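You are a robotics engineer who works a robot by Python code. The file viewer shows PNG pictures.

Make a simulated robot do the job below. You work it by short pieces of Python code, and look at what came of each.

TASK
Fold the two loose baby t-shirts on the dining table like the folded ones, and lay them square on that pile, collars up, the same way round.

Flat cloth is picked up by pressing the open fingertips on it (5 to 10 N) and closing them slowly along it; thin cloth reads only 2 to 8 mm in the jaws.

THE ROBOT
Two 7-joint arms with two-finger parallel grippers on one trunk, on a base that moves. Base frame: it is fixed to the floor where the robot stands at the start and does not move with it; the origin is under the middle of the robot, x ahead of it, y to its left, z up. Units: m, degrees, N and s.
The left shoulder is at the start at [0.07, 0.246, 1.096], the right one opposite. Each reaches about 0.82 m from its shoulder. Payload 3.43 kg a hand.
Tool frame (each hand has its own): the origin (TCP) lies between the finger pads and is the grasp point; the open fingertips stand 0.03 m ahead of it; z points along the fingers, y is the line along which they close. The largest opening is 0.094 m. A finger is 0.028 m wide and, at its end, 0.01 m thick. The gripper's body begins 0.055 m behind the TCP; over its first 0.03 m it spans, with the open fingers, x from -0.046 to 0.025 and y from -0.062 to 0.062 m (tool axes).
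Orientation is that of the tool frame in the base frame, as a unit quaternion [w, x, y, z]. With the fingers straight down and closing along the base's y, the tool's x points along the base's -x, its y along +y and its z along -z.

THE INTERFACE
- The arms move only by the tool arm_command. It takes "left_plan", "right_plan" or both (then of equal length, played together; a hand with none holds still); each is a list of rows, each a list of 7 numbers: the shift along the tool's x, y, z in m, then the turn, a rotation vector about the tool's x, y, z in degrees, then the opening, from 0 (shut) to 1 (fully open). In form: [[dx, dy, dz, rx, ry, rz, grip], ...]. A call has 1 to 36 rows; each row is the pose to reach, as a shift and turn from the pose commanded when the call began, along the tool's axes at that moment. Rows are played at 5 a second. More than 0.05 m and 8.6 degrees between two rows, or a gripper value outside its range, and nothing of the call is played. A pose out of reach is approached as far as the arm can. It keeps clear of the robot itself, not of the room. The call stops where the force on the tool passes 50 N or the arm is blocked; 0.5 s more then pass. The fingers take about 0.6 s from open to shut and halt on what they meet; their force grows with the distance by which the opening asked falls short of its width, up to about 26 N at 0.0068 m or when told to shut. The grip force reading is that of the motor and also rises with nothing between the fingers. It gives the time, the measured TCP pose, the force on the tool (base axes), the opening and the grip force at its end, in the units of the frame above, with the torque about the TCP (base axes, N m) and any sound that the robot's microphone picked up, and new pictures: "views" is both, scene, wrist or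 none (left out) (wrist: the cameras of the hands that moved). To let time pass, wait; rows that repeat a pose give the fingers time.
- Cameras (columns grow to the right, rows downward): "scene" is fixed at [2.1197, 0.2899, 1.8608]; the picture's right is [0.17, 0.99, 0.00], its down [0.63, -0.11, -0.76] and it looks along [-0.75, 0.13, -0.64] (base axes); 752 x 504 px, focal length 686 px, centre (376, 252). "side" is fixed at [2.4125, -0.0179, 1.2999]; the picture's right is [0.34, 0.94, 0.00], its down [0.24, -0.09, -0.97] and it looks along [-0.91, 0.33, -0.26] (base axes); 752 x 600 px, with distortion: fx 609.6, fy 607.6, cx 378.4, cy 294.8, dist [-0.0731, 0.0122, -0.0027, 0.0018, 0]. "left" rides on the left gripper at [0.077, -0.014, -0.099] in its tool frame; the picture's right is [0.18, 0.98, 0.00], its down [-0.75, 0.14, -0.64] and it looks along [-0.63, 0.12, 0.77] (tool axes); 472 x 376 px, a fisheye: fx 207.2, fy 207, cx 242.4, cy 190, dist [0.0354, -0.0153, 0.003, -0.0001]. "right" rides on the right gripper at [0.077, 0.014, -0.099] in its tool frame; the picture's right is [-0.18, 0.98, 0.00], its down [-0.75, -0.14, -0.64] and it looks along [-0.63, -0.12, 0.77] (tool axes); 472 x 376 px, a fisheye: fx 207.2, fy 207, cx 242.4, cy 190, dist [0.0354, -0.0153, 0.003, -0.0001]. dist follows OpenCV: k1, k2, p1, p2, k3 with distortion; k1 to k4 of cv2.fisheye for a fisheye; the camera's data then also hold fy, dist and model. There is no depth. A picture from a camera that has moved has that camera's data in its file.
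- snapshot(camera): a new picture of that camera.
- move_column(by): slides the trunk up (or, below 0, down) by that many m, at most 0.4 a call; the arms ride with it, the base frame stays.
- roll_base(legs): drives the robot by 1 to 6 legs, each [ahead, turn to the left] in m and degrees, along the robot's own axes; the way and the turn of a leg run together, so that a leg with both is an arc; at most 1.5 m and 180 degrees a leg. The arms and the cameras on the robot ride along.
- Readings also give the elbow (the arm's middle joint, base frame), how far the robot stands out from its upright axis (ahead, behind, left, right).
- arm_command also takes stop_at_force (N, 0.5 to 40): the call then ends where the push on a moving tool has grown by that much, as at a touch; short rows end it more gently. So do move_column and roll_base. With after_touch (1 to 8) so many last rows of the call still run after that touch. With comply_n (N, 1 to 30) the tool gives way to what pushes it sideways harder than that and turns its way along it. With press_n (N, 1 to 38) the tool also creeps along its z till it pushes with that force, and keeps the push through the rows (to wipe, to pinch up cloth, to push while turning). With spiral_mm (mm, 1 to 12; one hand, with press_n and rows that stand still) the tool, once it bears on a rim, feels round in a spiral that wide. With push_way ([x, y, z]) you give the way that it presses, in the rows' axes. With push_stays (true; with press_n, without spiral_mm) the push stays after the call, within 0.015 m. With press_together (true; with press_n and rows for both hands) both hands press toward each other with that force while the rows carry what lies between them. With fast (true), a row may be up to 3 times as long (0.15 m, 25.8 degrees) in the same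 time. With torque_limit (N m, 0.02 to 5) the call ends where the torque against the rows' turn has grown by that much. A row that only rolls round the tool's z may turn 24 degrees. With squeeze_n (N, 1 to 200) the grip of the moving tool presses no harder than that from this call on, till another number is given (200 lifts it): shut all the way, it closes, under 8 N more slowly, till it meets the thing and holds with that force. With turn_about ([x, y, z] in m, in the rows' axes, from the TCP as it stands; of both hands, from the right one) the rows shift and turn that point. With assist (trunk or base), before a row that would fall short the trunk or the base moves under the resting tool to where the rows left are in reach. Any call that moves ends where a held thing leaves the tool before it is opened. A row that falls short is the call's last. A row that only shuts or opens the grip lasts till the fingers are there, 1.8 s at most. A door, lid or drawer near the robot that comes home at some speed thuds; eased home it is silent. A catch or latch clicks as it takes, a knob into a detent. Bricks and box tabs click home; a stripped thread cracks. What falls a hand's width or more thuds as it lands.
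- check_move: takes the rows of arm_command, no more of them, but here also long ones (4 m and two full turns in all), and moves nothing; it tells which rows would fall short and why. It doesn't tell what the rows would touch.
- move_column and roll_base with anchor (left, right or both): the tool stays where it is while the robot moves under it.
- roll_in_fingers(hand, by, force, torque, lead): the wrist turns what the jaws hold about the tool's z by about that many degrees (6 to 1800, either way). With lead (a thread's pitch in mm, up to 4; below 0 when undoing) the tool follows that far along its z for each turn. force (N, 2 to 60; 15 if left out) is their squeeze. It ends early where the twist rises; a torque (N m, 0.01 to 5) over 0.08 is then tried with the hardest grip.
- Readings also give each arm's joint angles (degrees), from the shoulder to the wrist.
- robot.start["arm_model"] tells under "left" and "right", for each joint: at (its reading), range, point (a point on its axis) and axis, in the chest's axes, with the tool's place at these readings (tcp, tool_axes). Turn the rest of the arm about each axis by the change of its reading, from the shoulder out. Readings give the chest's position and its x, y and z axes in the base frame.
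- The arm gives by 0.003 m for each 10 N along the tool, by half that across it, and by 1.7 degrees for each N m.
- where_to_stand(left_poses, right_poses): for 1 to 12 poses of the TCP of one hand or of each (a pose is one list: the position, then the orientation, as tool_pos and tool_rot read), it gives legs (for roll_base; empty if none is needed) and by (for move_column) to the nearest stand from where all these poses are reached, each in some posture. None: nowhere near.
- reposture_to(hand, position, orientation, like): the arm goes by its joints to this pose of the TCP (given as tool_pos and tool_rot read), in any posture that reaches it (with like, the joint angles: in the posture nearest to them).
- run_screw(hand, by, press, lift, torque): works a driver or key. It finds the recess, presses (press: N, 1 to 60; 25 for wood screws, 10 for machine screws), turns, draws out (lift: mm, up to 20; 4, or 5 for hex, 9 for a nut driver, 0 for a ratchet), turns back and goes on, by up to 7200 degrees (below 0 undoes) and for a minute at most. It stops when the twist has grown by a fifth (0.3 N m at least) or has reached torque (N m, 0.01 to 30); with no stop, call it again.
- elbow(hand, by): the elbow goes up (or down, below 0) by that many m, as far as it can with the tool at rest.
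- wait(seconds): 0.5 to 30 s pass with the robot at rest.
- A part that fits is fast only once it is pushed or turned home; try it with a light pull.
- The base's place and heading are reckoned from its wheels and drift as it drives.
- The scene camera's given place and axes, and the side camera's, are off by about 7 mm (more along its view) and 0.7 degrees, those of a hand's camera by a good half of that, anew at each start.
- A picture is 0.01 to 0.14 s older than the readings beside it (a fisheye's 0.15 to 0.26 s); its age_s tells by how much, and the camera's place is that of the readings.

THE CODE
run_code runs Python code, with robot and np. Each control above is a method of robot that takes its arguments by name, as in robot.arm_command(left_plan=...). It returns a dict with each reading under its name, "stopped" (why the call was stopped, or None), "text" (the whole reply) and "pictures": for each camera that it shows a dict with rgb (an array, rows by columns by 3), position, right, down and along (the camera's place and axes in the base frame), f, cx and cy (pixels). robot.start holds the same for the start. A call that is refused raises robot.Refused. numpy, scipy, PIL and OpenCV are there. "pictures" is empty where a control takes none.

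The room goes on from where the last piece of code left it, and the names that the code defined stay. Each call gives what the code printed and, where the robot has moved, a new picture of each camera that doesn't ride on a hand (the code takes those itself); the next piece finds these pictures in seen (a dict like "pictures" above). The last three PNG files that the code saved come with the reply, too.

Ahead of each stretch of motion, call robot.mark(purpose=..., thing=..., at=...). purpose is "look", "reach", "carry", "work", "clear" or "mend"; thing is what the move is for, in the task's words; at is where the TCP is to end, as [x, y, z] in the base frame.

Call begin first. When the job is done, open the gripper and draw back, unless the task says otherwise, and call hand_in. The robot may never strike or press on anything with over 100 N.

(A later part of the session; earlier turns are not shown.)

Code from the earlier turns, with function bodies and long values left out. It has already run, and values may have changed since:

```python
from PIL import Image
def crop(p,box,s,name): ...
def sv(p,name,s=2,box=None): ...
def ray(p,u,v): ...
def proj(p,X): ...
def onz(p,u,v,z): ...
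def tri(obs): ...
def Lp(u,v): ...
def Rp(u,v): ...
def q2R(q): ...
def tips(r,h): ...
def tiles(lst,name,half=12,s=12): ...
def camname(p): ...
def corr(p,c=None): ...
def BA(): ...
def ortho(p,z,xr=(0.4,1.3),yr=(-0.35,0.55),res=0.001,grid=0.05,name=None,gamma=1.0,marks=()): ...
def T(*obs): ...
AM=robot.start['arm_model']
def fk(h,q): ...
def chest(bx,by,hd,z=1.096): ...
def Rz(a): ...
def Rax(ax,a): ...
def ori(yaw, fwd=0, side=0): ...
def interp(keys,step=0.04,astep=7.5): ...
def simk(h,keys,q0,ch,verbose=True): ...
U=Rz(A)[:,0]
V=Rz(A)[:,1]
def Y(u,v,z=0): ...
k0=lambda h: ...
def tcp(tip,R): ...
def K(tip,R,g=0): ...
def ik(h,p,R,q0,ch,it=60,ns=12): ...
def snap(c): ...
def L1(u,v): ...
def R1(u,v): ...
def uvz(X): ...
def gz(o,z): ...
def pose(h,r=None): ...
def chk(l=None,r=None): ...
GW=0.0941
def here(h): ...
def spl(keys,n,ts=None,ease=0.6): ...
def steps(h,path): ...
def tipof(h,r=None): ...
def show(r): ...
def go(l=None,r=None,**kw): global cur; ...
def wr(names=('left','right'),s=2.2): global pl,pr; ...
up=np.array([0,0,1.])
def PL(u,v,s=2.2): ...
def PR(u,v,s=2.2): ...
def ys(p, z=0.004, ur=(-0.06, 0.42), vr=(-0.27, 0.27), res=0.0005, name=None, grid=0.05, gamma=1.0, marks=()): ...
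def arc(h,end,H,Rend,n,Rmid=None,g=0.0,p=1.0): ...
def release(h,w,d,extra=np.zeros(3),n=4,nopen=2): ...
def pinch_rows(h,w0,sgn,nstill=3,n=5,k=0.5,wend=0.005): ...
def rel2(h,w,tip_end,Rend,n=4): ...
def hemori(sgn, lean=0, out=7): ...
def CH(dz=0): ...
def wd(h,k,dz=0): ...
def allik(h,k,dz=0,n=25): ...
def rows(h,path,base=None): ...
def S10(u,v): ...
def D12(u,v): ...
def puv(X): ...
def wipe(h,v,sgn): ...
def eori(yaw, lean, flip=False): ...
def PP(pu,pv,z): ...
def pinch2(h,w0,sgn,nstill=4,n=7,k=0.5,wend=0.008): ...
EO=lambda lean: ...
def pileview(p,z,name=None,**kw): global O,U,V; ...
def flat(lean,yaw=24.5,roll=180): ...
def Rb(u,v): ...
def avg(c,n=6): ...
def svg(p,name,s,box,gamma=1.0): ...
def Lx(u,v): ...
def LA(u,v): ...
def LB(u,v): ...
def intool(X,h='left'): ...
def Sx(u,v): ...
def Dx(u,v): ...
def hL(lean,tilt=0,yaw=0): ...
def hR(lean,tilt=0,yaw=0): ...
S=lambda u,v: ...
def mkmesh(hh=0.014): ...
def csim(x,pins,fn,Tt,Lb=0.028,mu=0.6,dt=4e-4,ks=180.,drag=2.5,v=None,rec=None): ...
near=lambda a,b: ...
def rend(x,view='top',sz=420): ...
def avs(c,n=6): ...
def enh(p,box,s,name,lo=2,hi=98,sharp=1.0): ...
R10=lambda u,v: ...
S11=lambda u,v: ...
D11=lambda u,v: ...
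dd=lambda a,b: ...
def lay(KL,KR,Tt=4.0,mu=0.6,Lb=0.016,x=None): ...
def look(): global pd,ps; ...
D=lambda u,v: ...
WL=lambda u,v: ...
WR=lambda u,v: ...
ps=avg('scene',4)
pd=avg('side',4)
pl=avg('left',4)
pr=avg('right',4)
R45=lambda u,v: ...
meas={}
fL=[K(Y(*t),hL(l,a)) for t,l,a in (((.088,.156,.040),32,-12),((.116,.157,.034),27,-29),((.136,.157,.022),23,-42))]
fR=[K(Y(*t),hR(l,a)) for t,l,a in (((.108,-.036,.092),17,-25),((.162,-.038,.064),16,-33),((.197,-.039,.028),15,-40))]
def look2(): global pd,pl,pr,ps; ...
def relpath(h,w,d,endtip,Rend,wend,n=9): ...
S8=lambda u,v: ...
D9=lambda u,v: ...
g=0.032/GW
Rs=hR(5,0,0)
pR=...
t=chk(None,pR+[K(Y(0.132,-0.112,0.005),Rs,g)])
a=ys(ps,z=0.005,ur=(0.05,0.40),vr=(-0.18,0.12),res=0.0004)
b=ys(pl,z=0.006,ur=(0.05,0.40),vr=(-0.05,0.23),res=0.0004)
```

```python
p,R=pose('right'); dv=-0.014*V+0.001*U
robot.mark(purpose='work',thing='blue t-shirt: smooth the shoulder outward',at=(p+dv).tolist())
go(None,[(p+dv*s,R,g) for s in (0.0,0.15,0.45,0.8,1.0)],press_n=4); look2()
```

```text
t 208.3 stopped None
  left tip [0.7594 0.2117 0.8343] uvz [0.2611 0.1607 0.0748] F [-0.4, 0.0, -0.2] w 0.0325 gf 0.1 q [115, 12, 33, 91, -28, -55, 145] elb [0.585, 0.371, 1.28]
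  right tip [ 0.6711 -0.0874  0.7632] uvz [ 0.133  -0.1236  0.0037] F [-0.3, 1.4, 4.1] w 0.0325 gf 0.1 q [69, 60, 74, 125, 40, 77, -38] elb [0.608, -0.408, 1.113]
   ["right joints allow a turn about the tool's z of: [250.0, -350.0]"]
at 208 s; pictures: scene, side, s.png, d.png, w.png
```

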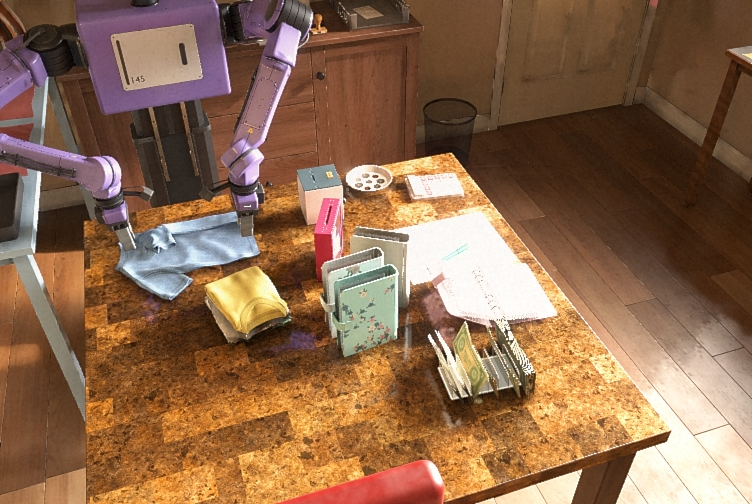

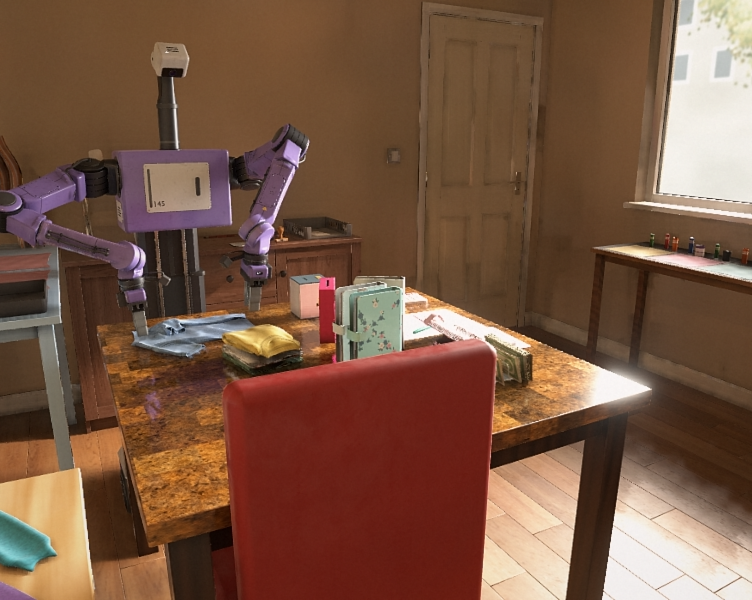

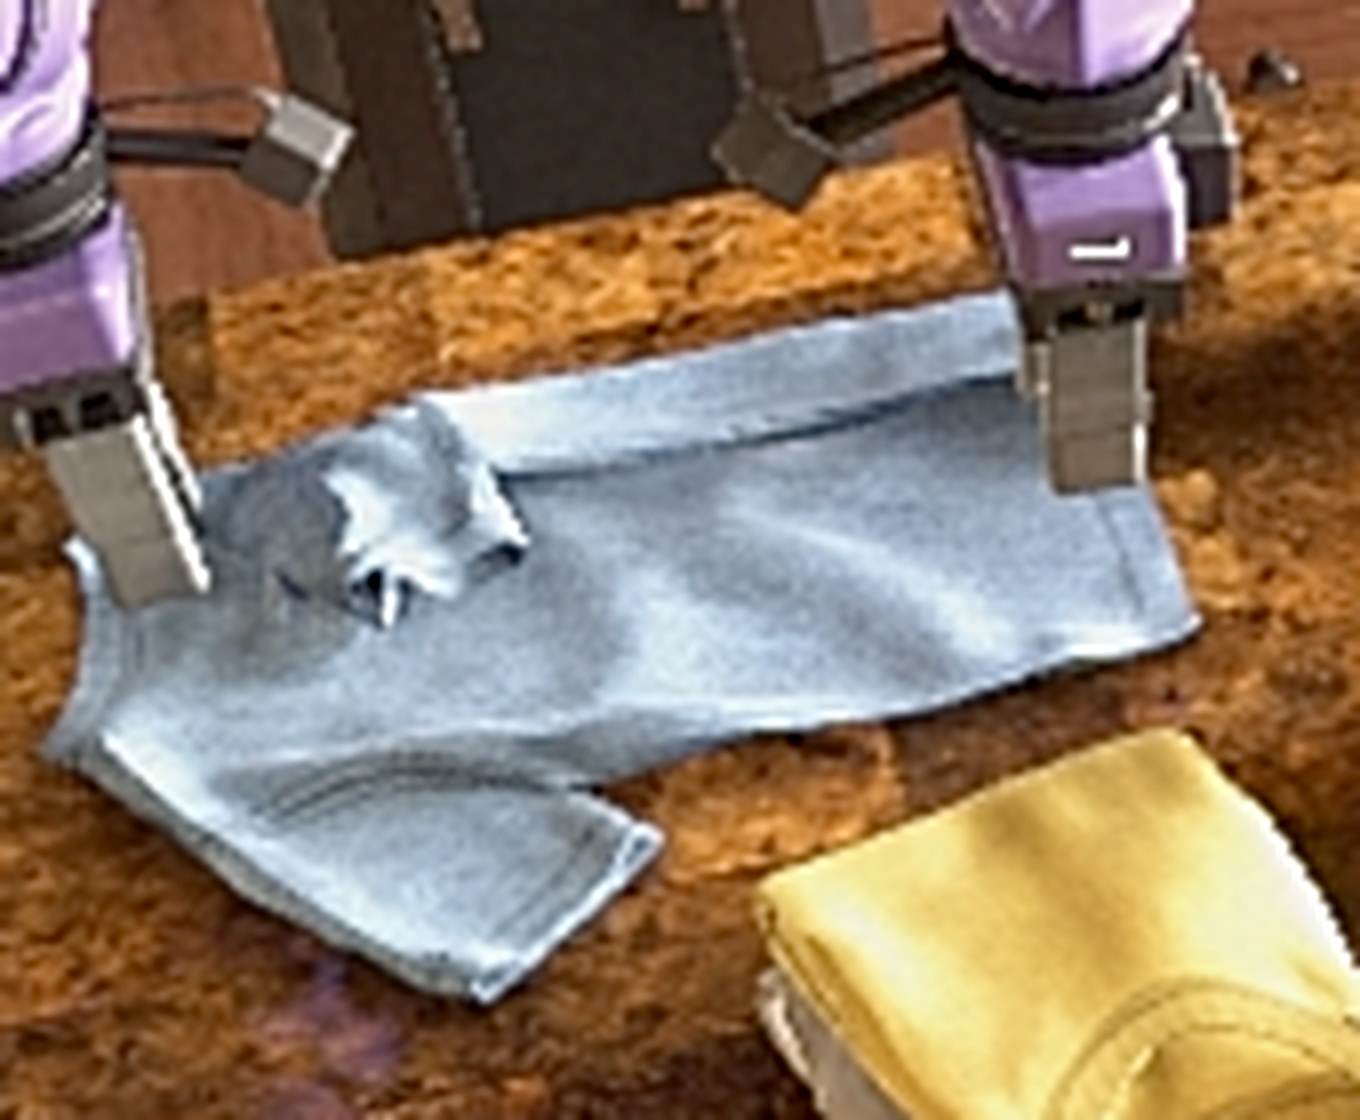

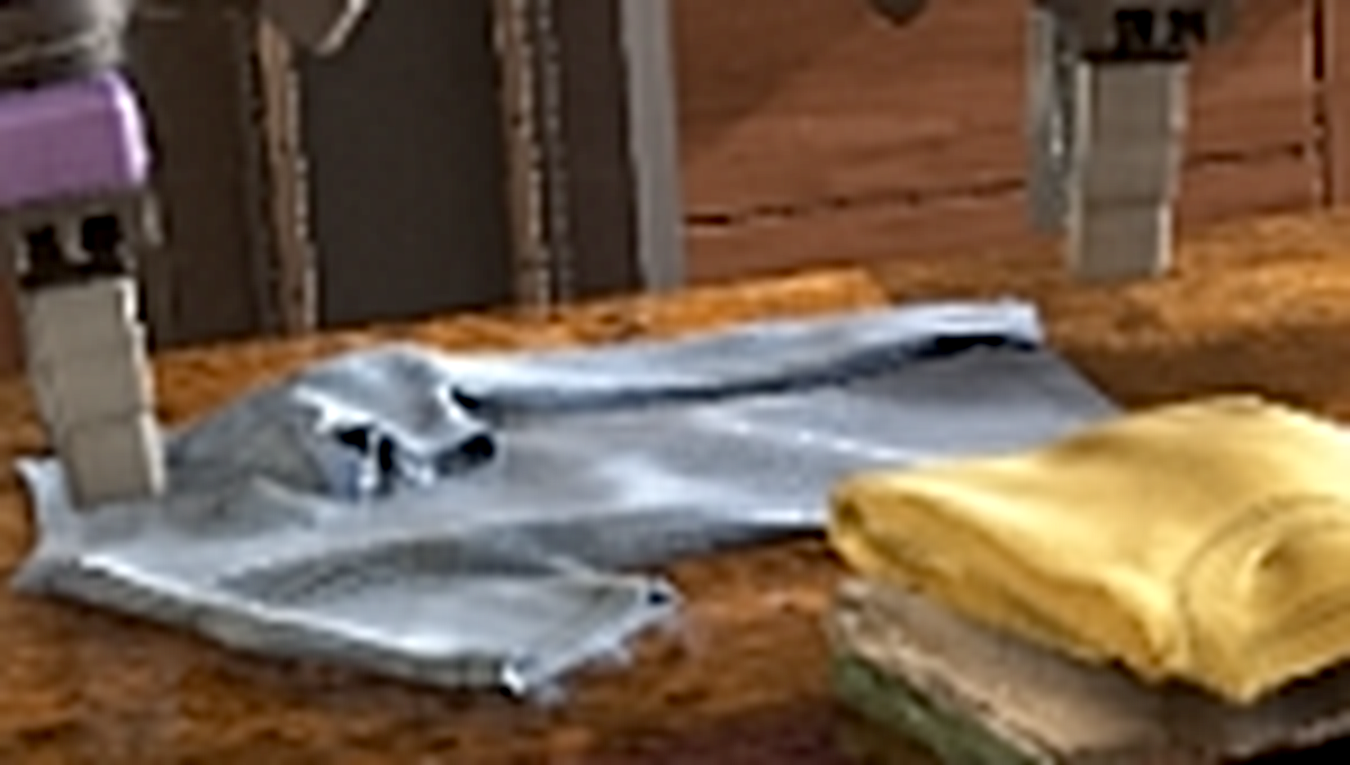

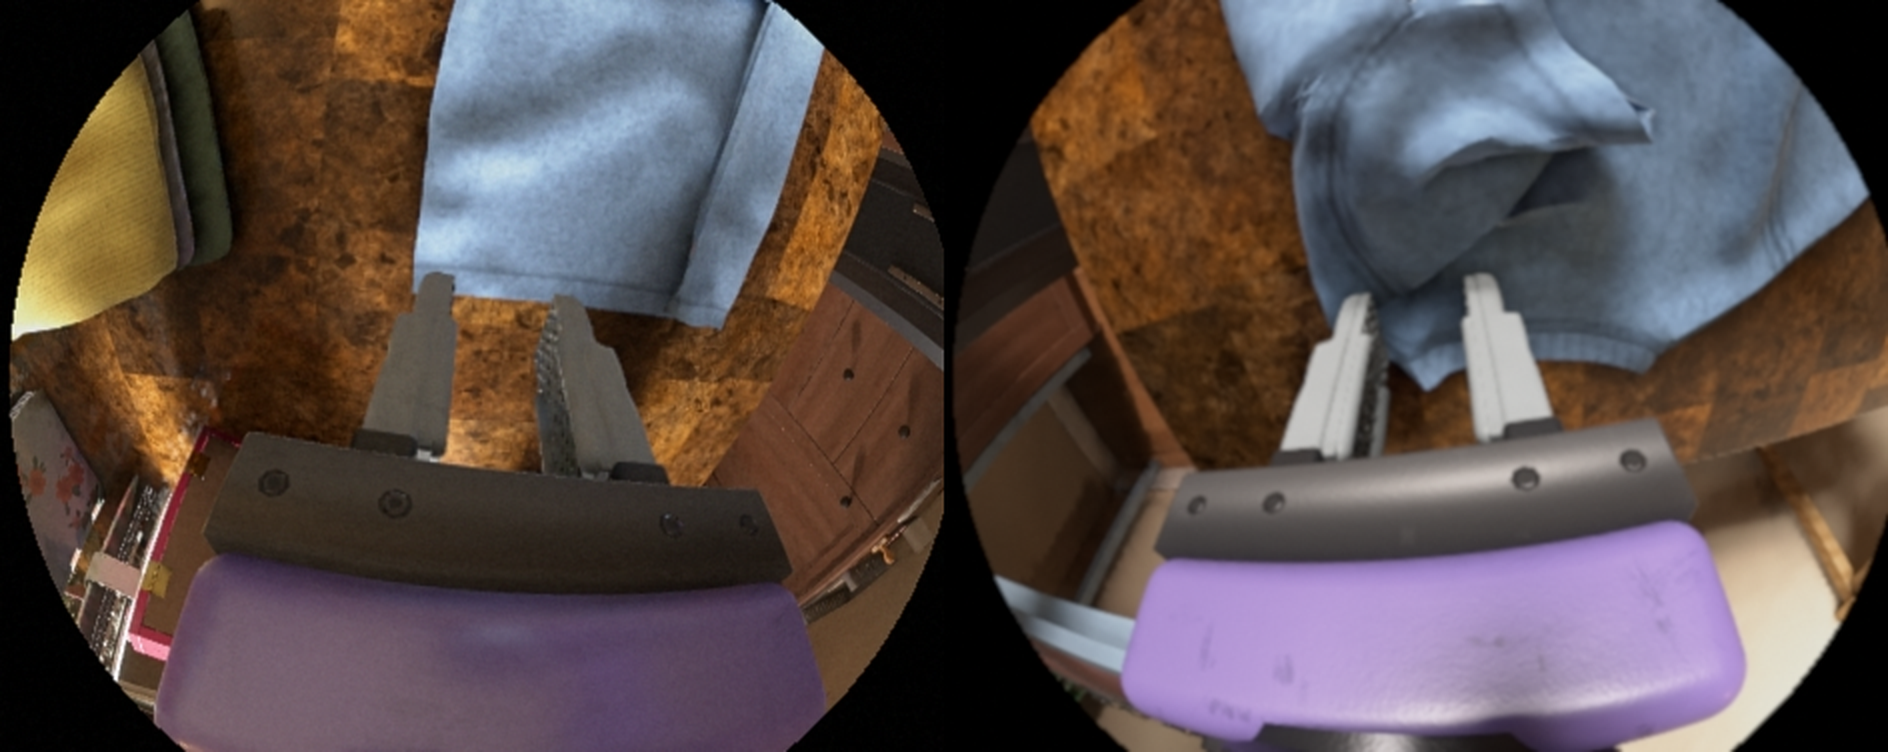

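```python
for n,o in {'collarA':(S8(65,545),D9(15,462),WR(1428,390)),'collarB':(S8(42,750),D9(10,583),WR(1645,371)),'cuffBtop':(S8(487,1000),D9(515,690)),'cuffBbot':(S8(665,840),D9(682,600)),'pitB':(S8(590,787),D9(590,570)),'hemB':(S8(1198,625),WL(414,288)),'hemAfold':(D9(1030,303),WL(722,327)),'seamhem':(D9(1005,333),WL(670,318))}.items():
    r=T(*o); meas[n]=uvz(r[0]); print(n,meas[n],r[1])
a=ys(ps,z=0.005,ur=(0.05,0.40),vr=(-0.19,0.11),res=0.0004); b=ys(pl,z=0.006,ur=(0.05,0.40),vr=(-0.05,0.23),res=0.0004)
Image.fromarray(np.hstack([b,a])).save('m.png')
```

```text
collarA [ 0.1279 -0.149   0.0137] [0.0009, 0.0009, 0.001]
collarB [ 0.2199 -0.1612  0.0055] [0.0017, 0.0015, 0.0014]
cuffBtop [ 0.3699 -0.0431  0.0012] [0.0003, 0.0003]
cuffBbot [0.3179 0.0151 0.0026] [0.0001, 0.0001]
pitB [ 0.2886 -0.0045  0.0055] [0.001, 0.001]
hemB [0.2858 0.1815 0.0131] [0.0043, 0.0043]
hemAfold [0.0789 0.1828 0.0072] [0.0052, 0.0052]
seamhem [0.1352 0.1686 0.0166] [0.0047, 0.0047]
at 208 s; pictures: m.png
```

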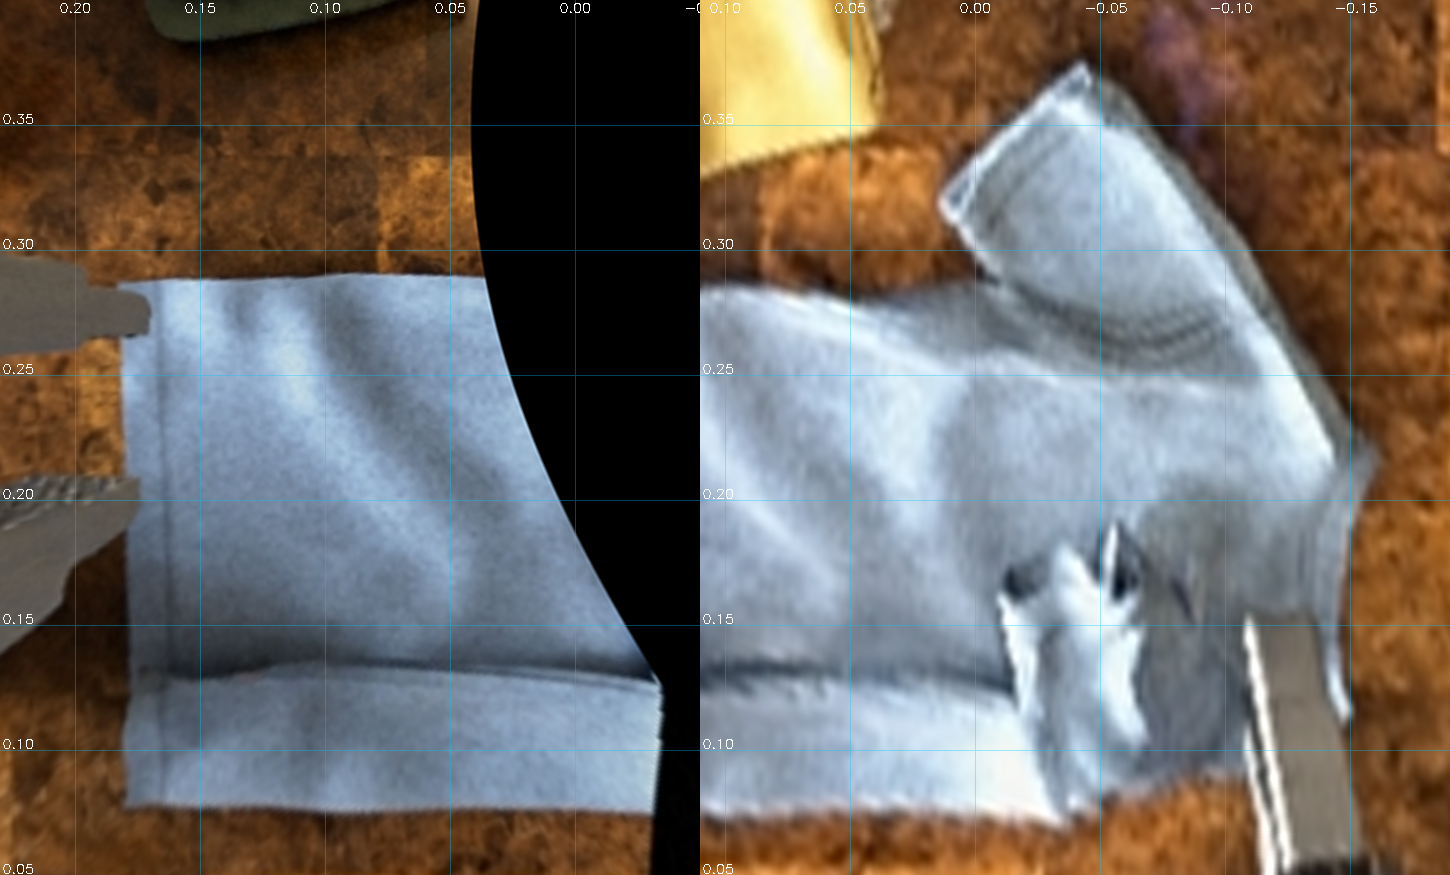

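```python
w0=0.032; g=w0/GW
RLb=hL(0,-4); RRb=hR(0,-4,41)
p,R=pose('right')
pR=spl([(p,R,g),(p+up*0.022,R,g),K(Y(0.24,-0.085,0.06),hR(2,-2,20),g),K(Y(0.343,-0.031,0.035),RRb,g)],13,ts=[0,0.6,2,3.4],ease=0.5)
pL=spl([here('left'),K(Y(0.277,0.147,0.035),RLb,g)],13,ease=0.6)
print(steps('left',pL),steps('right',pR))
eL=K(Y(0.21,0.147,0.02),hL(0,45)); eR=K(Y(0.167,-0.047,0.03),hR(0,45,-36))
t=chk(pL+[K(Y(0.275,0.147,0.003),RLb,g),K(Y(0.235,0.147,0.035),hL(0,22)),eL],pR+[K(Y(0.342,-0.031,0.003),RRb,g),K(Y(0.25,-0.043,0.085),hR(0,22,2)),eR])
if 'every row' in t:
    robot.mark(purpose='reach',thing='blue t-shirt: far cuff and side edge',at=K(Y(0.342,-0.031,0.004),RRb)[0].tolist())
    go(pL,pR); look2()
    a=ys(pr,z=0.005,ur=(0.22,0.42),vr=(-0.13,0.07),res=0.00025,grid=0.02); b=ys(pl,z=0.006,ur=(0.22,0.42),vr=(0.02,0.22),res=0.00025,grid=0.02)
    Image.fromarray(np.hstack([b,a])).save('m.png')
```

```text
(np.float64(0.005), np.float64(0.7)) (np.float64(0.041), np.float64(5.7))
left hand would fall short: row 15, 16 (row 15: the arm would meet the robot's body; short by 0.02 m and 8.0 degrees; another posture of the arm reaches the last pose; with assist the robot looks for a place from which the rows are in reach)
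at 208 s; pictures: scene, side
```

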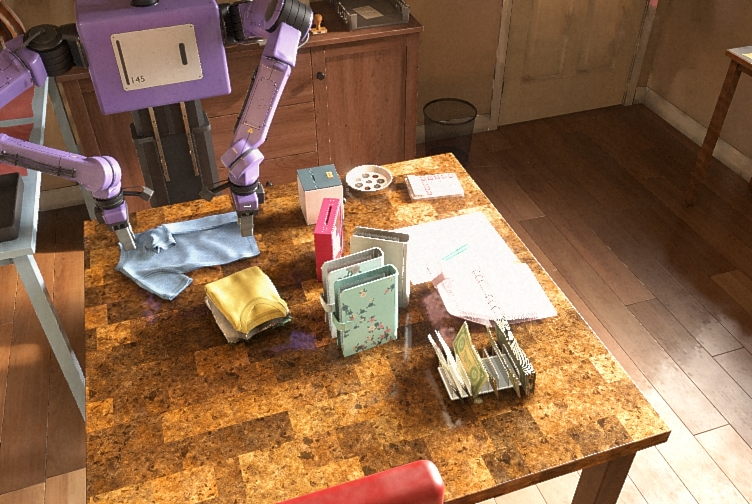

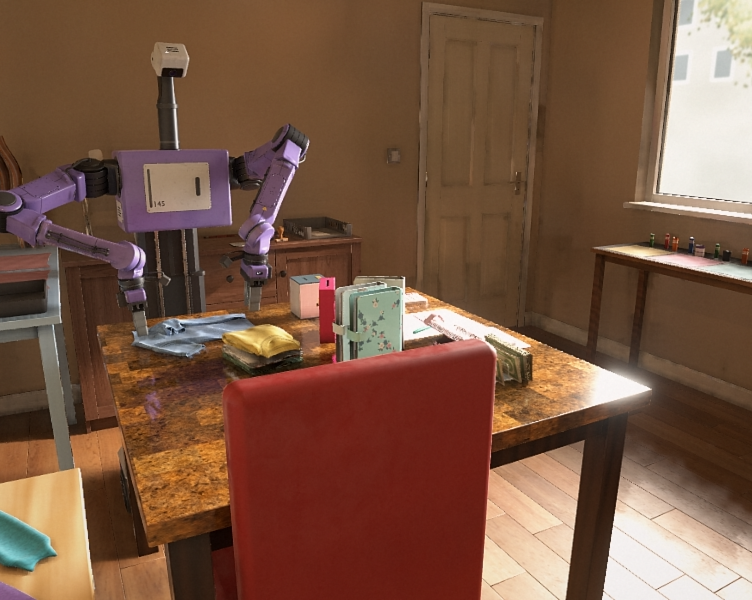

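```python
def foldkeys(leanL,tiltL,tiltR,yawR,leanR=0,n=8):
    a=[K(Y(0.277,0.147,0.035),RLb,g),K(Y(0.26,0.147,0.003),RLb,0)]; b=[K(Y(0.343,-0.031,0.035),RRb,g),K(Y(0.331,-0.04,0.003),RRb,0)]
    a+=spl([a[-1],K(Y(0.235,0.147,0.033),hL(leanL/2,tiltL/2-2)),K(Y(0.21,0.147,0.02),hL(leanL,tiltL))],n,ts=[0,1,2],ease=0)
    b+=spl([b[-1],K(Y(0.25,-0.043,0.085),hR(leanR/2,tiltR/2-2,(41+yawR)/2)),K(Y(0.167,-0.047,0.03),hR(leanR,tiltR,yawR))],n,ts=[0,1,2],ease=0)
    return a,b
p,R=pose('right'); lift=[(p+up*0.04,R,g)]
a,b=foldkeys(0,45,45,-36); print('left alone'); chk(a,None); print('right alone'); chk(None,lift+b); print('both'); chk([here('left')]+a,lift+b)
for args in ((10,45,45,-36),(15,42,42,-20,10),(10,40,40,-10,15)):
    a,b=foldkeys(*args); print(args); chk([here('left')]+a,lift+b)
```

```text
left alone
left hand would fall short: row 6, 7, 8, 9, 10 (row 6: the arm can't take that pose from this posture; short by 0.012 m and 8.0 degrees; another posture of the arm reaches the last pose; with assist the robot looks for a place from which the rows are in reach)
right alone
every row is in reach
both
left hand would fall short: row 7, 8, 9, 10, 11 (row 7: the arm would meet the robot's body; short by 0.012 m and 8.0 degrees; another posture of the arm reaches the last pose; with assist the robot looks for a place from which the rows are in reach)
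(10, 45, 45, -36)
left hand would fall short: row 7, 8, 9, 10, 11 (row 7: the arm would meet the robot's body; short by 0.01 m and 7.0 degrees; another posture of the arm reaches the last pose; with assist the robot looks for a place from which the rows are in reach)
(15, 42, 42, -20, 10)
every row is in reach
(10, 40, 40, -10, 15)
every row is in reach
at 208 s; pictures: scene, side
```

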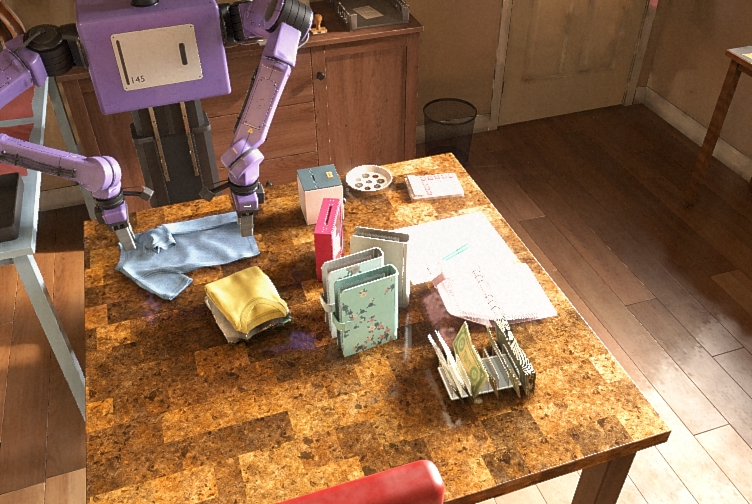

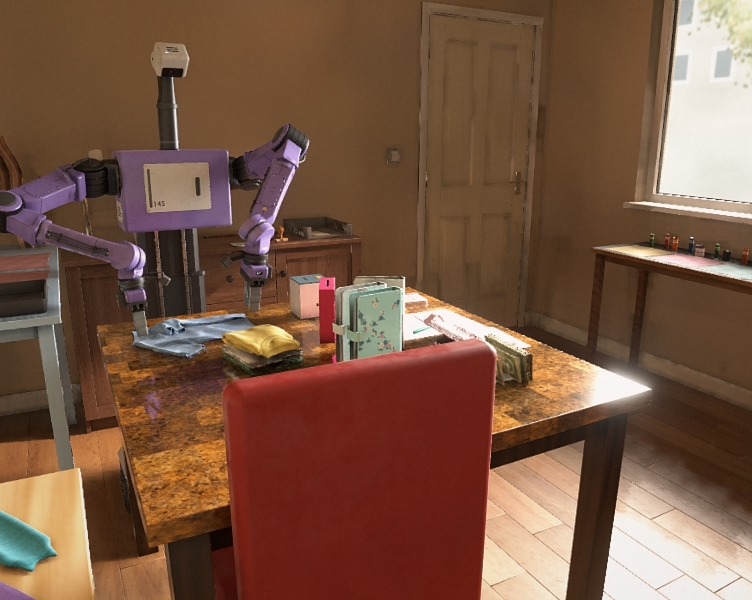

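```python
print(AM['left']['range'] if 'range' in AM['left'] else AM['left'].keys()); print(AM['right']['range'])
for lean in (0,8,14,20,26):
  for tilt in (30,38,45):
    a,b=foldkeys(lean,tilt,45,-36); print(lean,tilt,robot.check_move(left_plan=rows('left',a))['text'][:130])
```

```text
[[-66.0, 170.0], [-23.0, 147.0], [-147.0, 147.0], [2.0, 144.0], [-164.0, 164.0], [-164.0, 164.0], [-172.0, 172.0]]
[[-66.0, 170.0], [-23.0, 147.0], [-147.0, 147.0], [2.0, 144.0], [-164.0, 164.0], [-164.0, 164.0], [-172.0, 172.0]]
0 30 left hand would fall short: row 7, 8, 9, 10 (row 7: the arm would meet the robot's body; short by 0.01 m and 5.0 degrees; another 
0 38 left hand would fall short: row 6, 7, 8, 9, 10 (row 6: the arm would meet the robot's body; short by 0.008 m and 5.0 degrees; anot
0 45 left hand would fall short: row 6, 7, 8, 9, 10 (row 6: the arm can't take that pose from this posture; short by 0.012 m and 8.0 de
8 30 left hand would fall short: row 7 (row 7: the arm would meet the robot's body; short by 0.007 m and 4.0 degrees; another posture o
8 38 left hand would fall short: row 6, 7, 8, 9, 10 (row 6: the arm would meet the robot's body; short by 0.006 m and 4.0 degrees; anot
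8 45 left hand would fall short: row 6, 7, 8, 9, 10 (row 6: the arm can't take that pose from this posture; short by 0.011 m and 7.0 de
14 30 every row is in reach
14 38 every row is in reach
14 45 every row is in reach
20 30 every row is in reach
20 38 every row is in reach
20 45 every row is in reach
26 30 every row is in reach
26 38 every row is in reach
26 45 every row is in reach
at 208 s; pictures: scene, side
```

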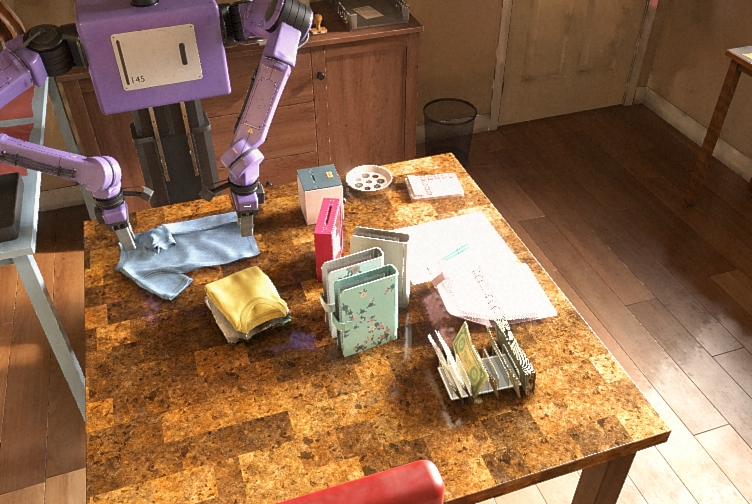

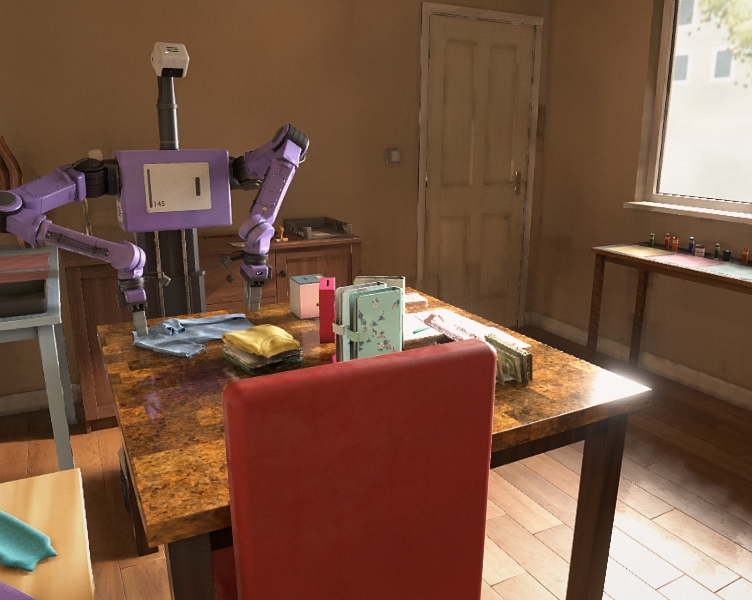

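```python
RLb=hL(2,-4)
p,R=pose('right')
pR=spl([(p,R,g),(p+up*0.022,R,g),K(Y(0.24,-0.085,0.06),hR(2,-2,20),g),K(Y(0.343,-0.031,0.035),RRb,g)],13,ts=[0,0.6,2,3.4],ease=0.5)
pL=spl([here('left'),K(Y(0.277,0.147,0.035),RLb,g)],13,ease=0.6)
a,b=foldkeys(19,45,45,-36)
t=chk(pL+a,pR+b)
if 'every row' in t:
    robot.mark(purpose='reach',thing='blue t-shirt: far cuff and side edge',at=K(Y(0.342,-0.031,0.004),RRb)[0].tolist())
    go(pL,pR); look2()
    a=ys(pr,z=0.005,ur=(0.22,0.42),vr=(-0.13,0.07),res=0.00025,grid=0.02); b=ys(pl,z=0.006,ur=(0.22,0.42),vr=(0.02,0.22),res=0.00025,grid=0.02)
    Image.fromarray(np.hstack([b,a])).save('m.png')
```

```text
every row is in reach
t 211.5 stopped None
  left tip [0.778  0.2032 0.7935] uvz [0.2784 0.1499 0.034 ] F [7.9, 9.3, -4.6] w 0.0325 gf 0.0 q [109, 6, 31, 84, -29, -51, 146] elb [0.601, 0.346, 1.252]
  right tip [0.8663 0.0332 0.7957] uvz [ 0.3428 -0.0306  0.0362] F [-8.3, -9.3, 4.9] w 0.0325 gf 0.0 q [81, 20, 76, 70, 64, 85, -104] elb [0.697, -0.227, 1.129]
   ["left joints allow a turn about the tool's z of: [340.0, -60.0]", "right joints allow a turn about the tool's z of: [320.0, -70.0]"]
at 212 s; pictures: scene, side, d.png, w.png, m.png
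```

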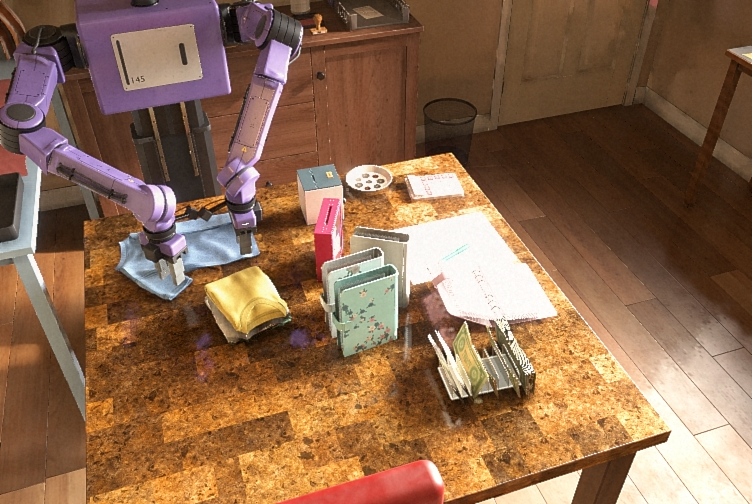

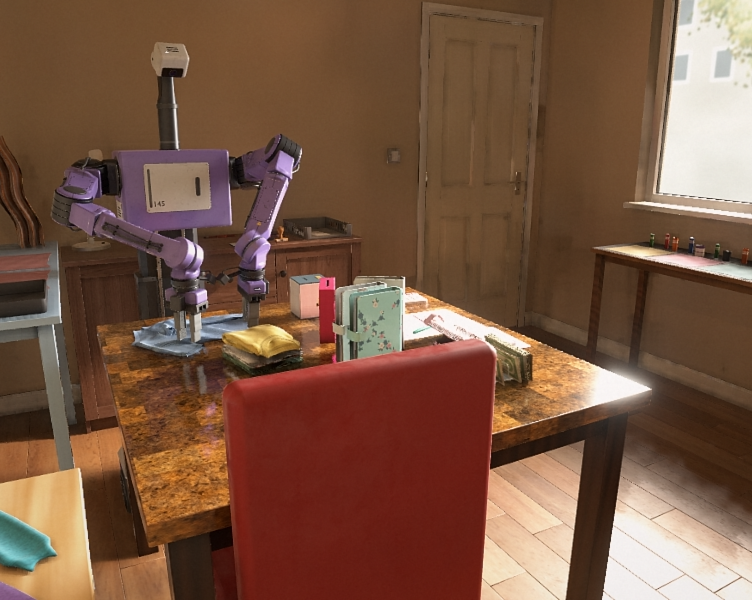

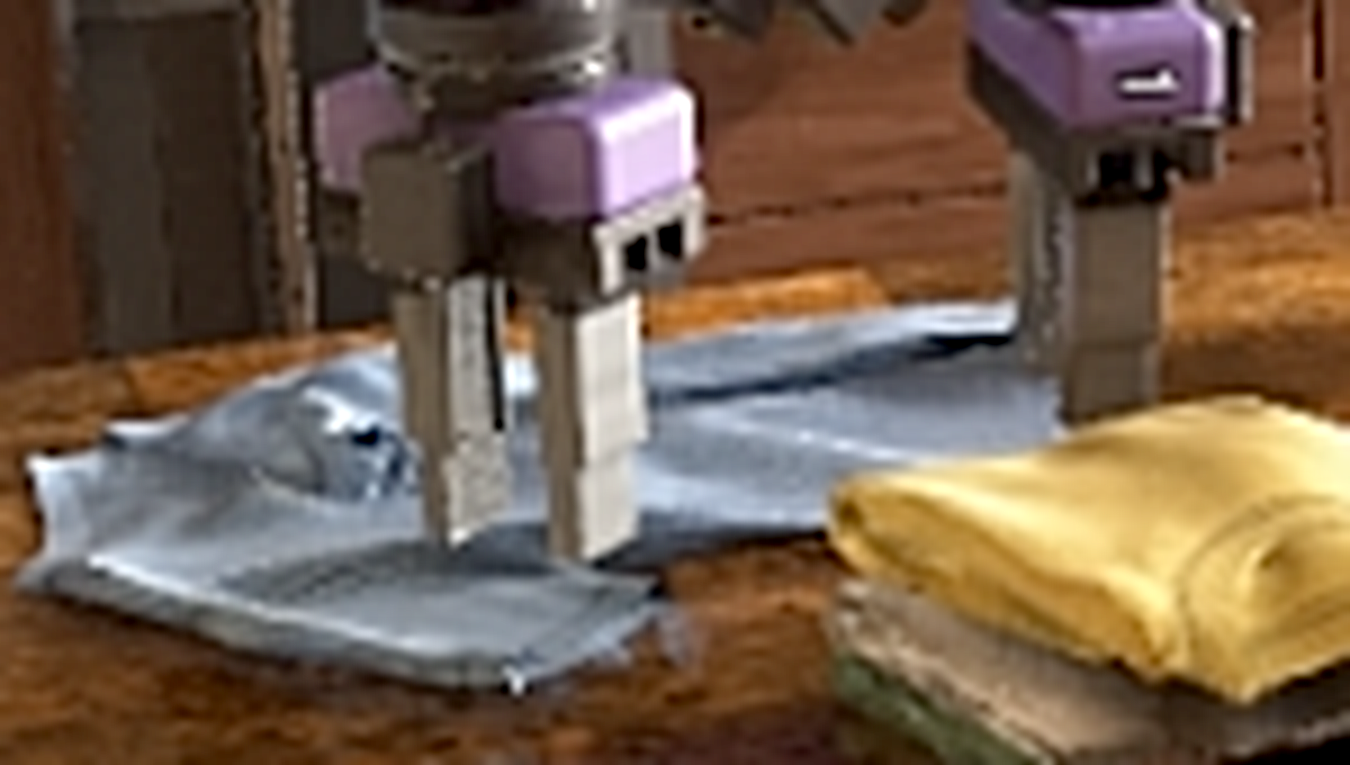

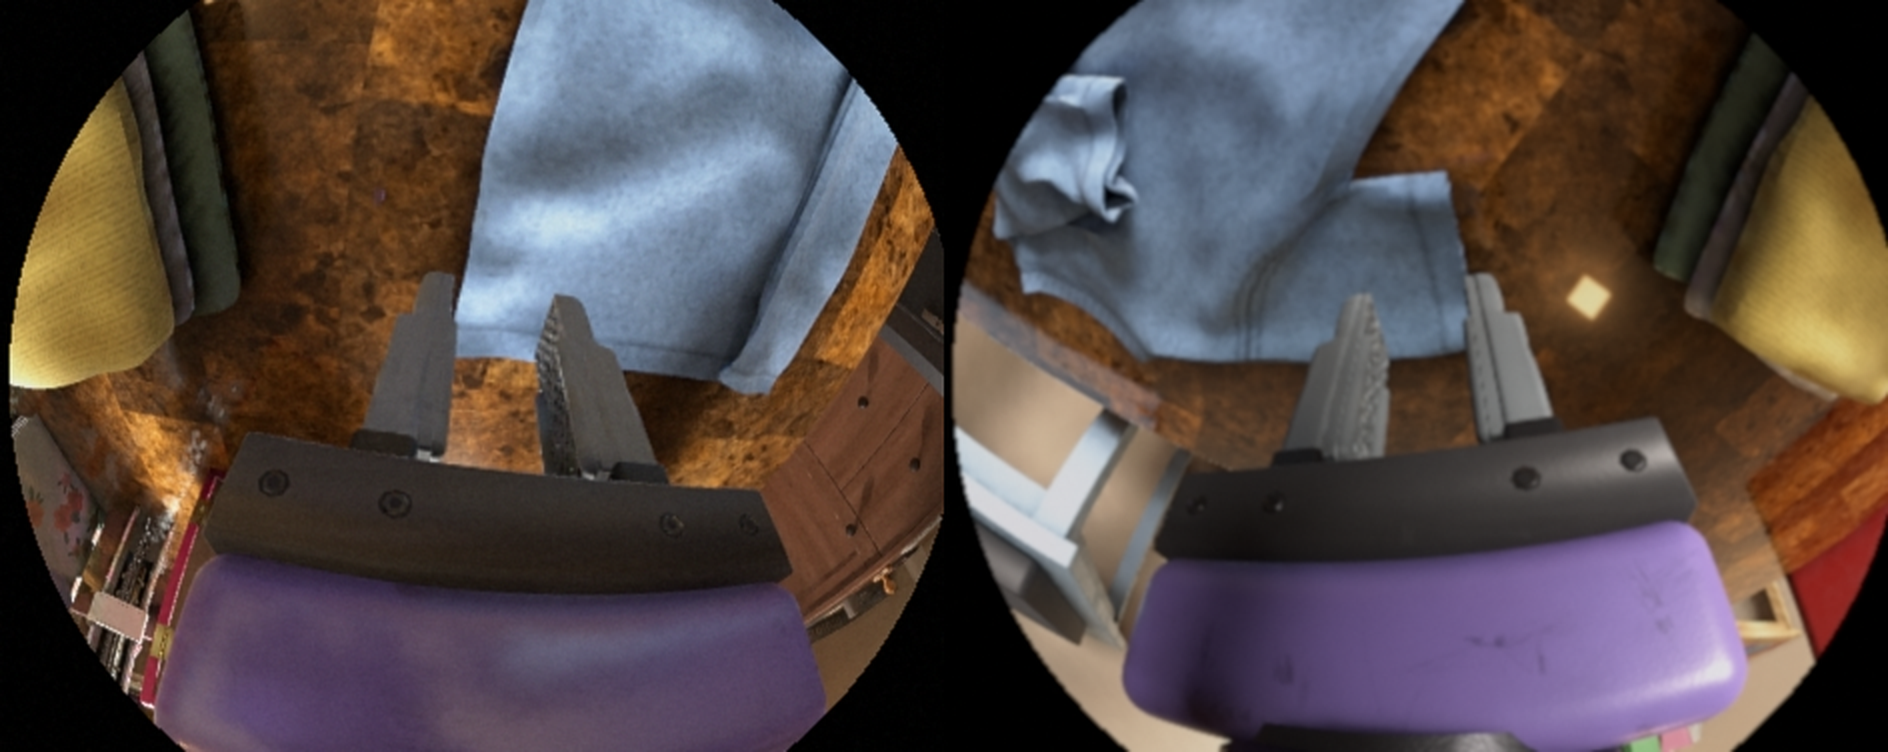

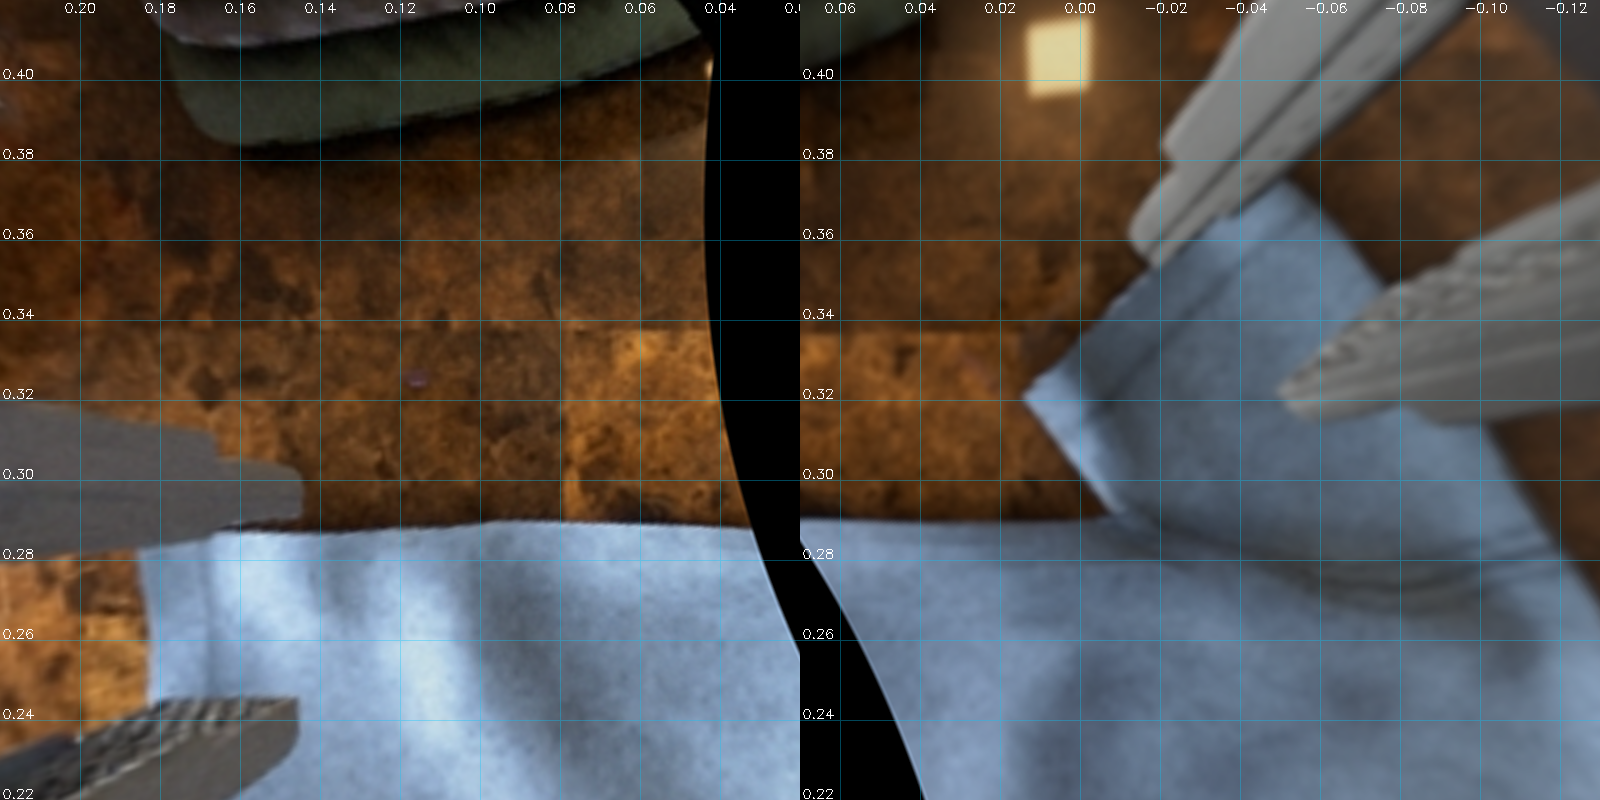

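```python
def campos(h,k): return k[0]+k[1]@np.array([0.085,-0.015 if h=='left' else 0.015,-0.108])
def camd(a,b): return round(float(np.linalg.norm(campos('left',a)-campos('right',b))),3)
print('commanded',camd(pL[-1],pR[-1]),'measured',camd(here('left'),here('right')),[camd(a,b) for a,b in zip(pL,pR)])
cmdL,cmdR=pL[-1],pR[-1]
for ll,lr,yl in ((6,6,0),(7,7,0),(6,6,8),(6,6,-8),(8,6,0)):
    a=K(Y(0.274,0.152,0.004),hL(ll,-4,yl)); b=K(Y(0.3445,-0.034,0.004),hR(lr,-4,43))
    a2=K(Y(0.26,0.152,0.004),hL(ll,-4,yl)); b2=K(Y(0.334,-0.044,0.004),hR(lr,-4,43))
    A_=spl([a2,K(Y(0.236,0.152,0.033),hL(16,20)),K(Y(0.21,0.152,0.02),hL(20,45))],10,ts=[0,1,2],ease=0)
    B_=spl([b2,K(Y(0.25,-0.046,0.085),hR(12,20,4)),K(Y(0.165,-0.049,0.03),hR(10,45,-32))],10,ts=[0,1,2],ease=0)
    print(ll,lr,yl,camd(a,b),camd(a2,b2),[camd(x,y) for x,y in zip(A_,B_)])
print('fold A',camd(fL[-1],fR[-1]),'after',camd(K(Y(0.262,0.160,0.075),hL(4,-8)),K(Y(0.255,-0.055,0.095),hR(4,-8,8))))
```

```text
commanded 0.018 measured 0.031 [0.21, 0.207, 0.204, 0.199, 0.179, 0.145, 0.111, 0.086, 0.064, 0.047, 0.033, 0.024, 0.018]
6 6 0 0.05 0.061 [0.072, 0.085, 0.097, 0.107, 0.114, 0.106, 0.097, 0.087, 0.077, 0.067]
7 7 0 0.055 0.065 [0.076, 0.087, 0.099, 0.108, 0.114, 0.106, 0.097, 0.087, 0.077, 0.067]
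6 6 8 0.052 0.062 [0.073, 0.085, 0.097, 0.107, 0.114, 0.106, 0.097, 0.087, 0.077, 0.067]
6 6 -8 0.052 0.062 [0.073, 0.085, 0.097, 0.107, 0.114, 0.106, 0.097, 0.087, 0.077, 0.067]
8 6 0 0.055 0.066 [0.076, 0.087, 0.098, 0.108, 0.114, 0.106, 0.097, 0.087, 0.077, 0.067]
fold A 0.137 after 0.066
at 212 s; pictures: none, as the robot has not moved
```

```python
RLb=hL(7,-4); RRb=hR(7,-4,42.5)
kl=[cmdL,K(Y(0.276,0.152,0.028),RLb,g),K(Y(0.274,0.152,0.009),RLb,g)]; kr=[cmdR,K(Y(0.347,-0.035,0.028),RRb,g),K(Y(0.3478,-0.0352,0.009),RRb,g)]
pL=spl(kl,6,ts=[0,1,2],ease=0.3); pR=spl(kr,6,ts=[0,1,2],ease=0.3)
print([camd(a,b) for a,b in zip(pL,pR)])
rl=rows('left',pL,base=cmdL[:2]); rr=rows('right',pR,base=cmdR[:2])
t=robot.check_move(left_plan=rl,right_plan=rr)['text']; print(t)
if 'every row' in t:
    robot.mark(purpose='reach',thing='blue t-shirt: far cuff and side edge',at=pR[-1][0].tolist())
    cur=robot.arm_command(left_plan=rl,right_plan=rr); show(cur); look2()
    a=ys(pr,z=0.005,ur=(0.22,0.42),vr=(-0.13,0.07),res=0.00025,grid=0.02); b=ys(pl,z=0.006,ur=(0.22,0.42),vr=(0.02,0.22),res=0.00025,grid=0.02)
    Image.fromarray(np.hstack([b,a])).save('m.png')
```

```text
[0.029, 0.043, 0.056, 0.057, 0.057, 0.057]
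every row is in reach
t 213.3 stopped None
  left tip [0.7735 0.2045 0.7685] uvz [0.2742 0.1517 0.009 ] F [0.4, 0.2, 0.1] w 0.0325 gf 0.0 q [106, 10, 32, 85, -35, -44, 142] elb [0.6, 0.363, 1.235]
  right tip [0.8723 0.0289 0.7678] uvz [ 0.3482 -0.0357  0.0083] F [-0.1, 0.3, 0.5] w 0.0325 gf 0.1 q [76, 17, 77, 58, 70, 86, -114] elb [0.693, -0.21, 1.108]
   ["left joints allow a turn about the tool's z of: [340.0, -80.0]", "right joints allow a turn about the tool's z of: [310.0, -60.0]"]
at 213 s; pictures: scene, side, d.png, w.png, m.png
```

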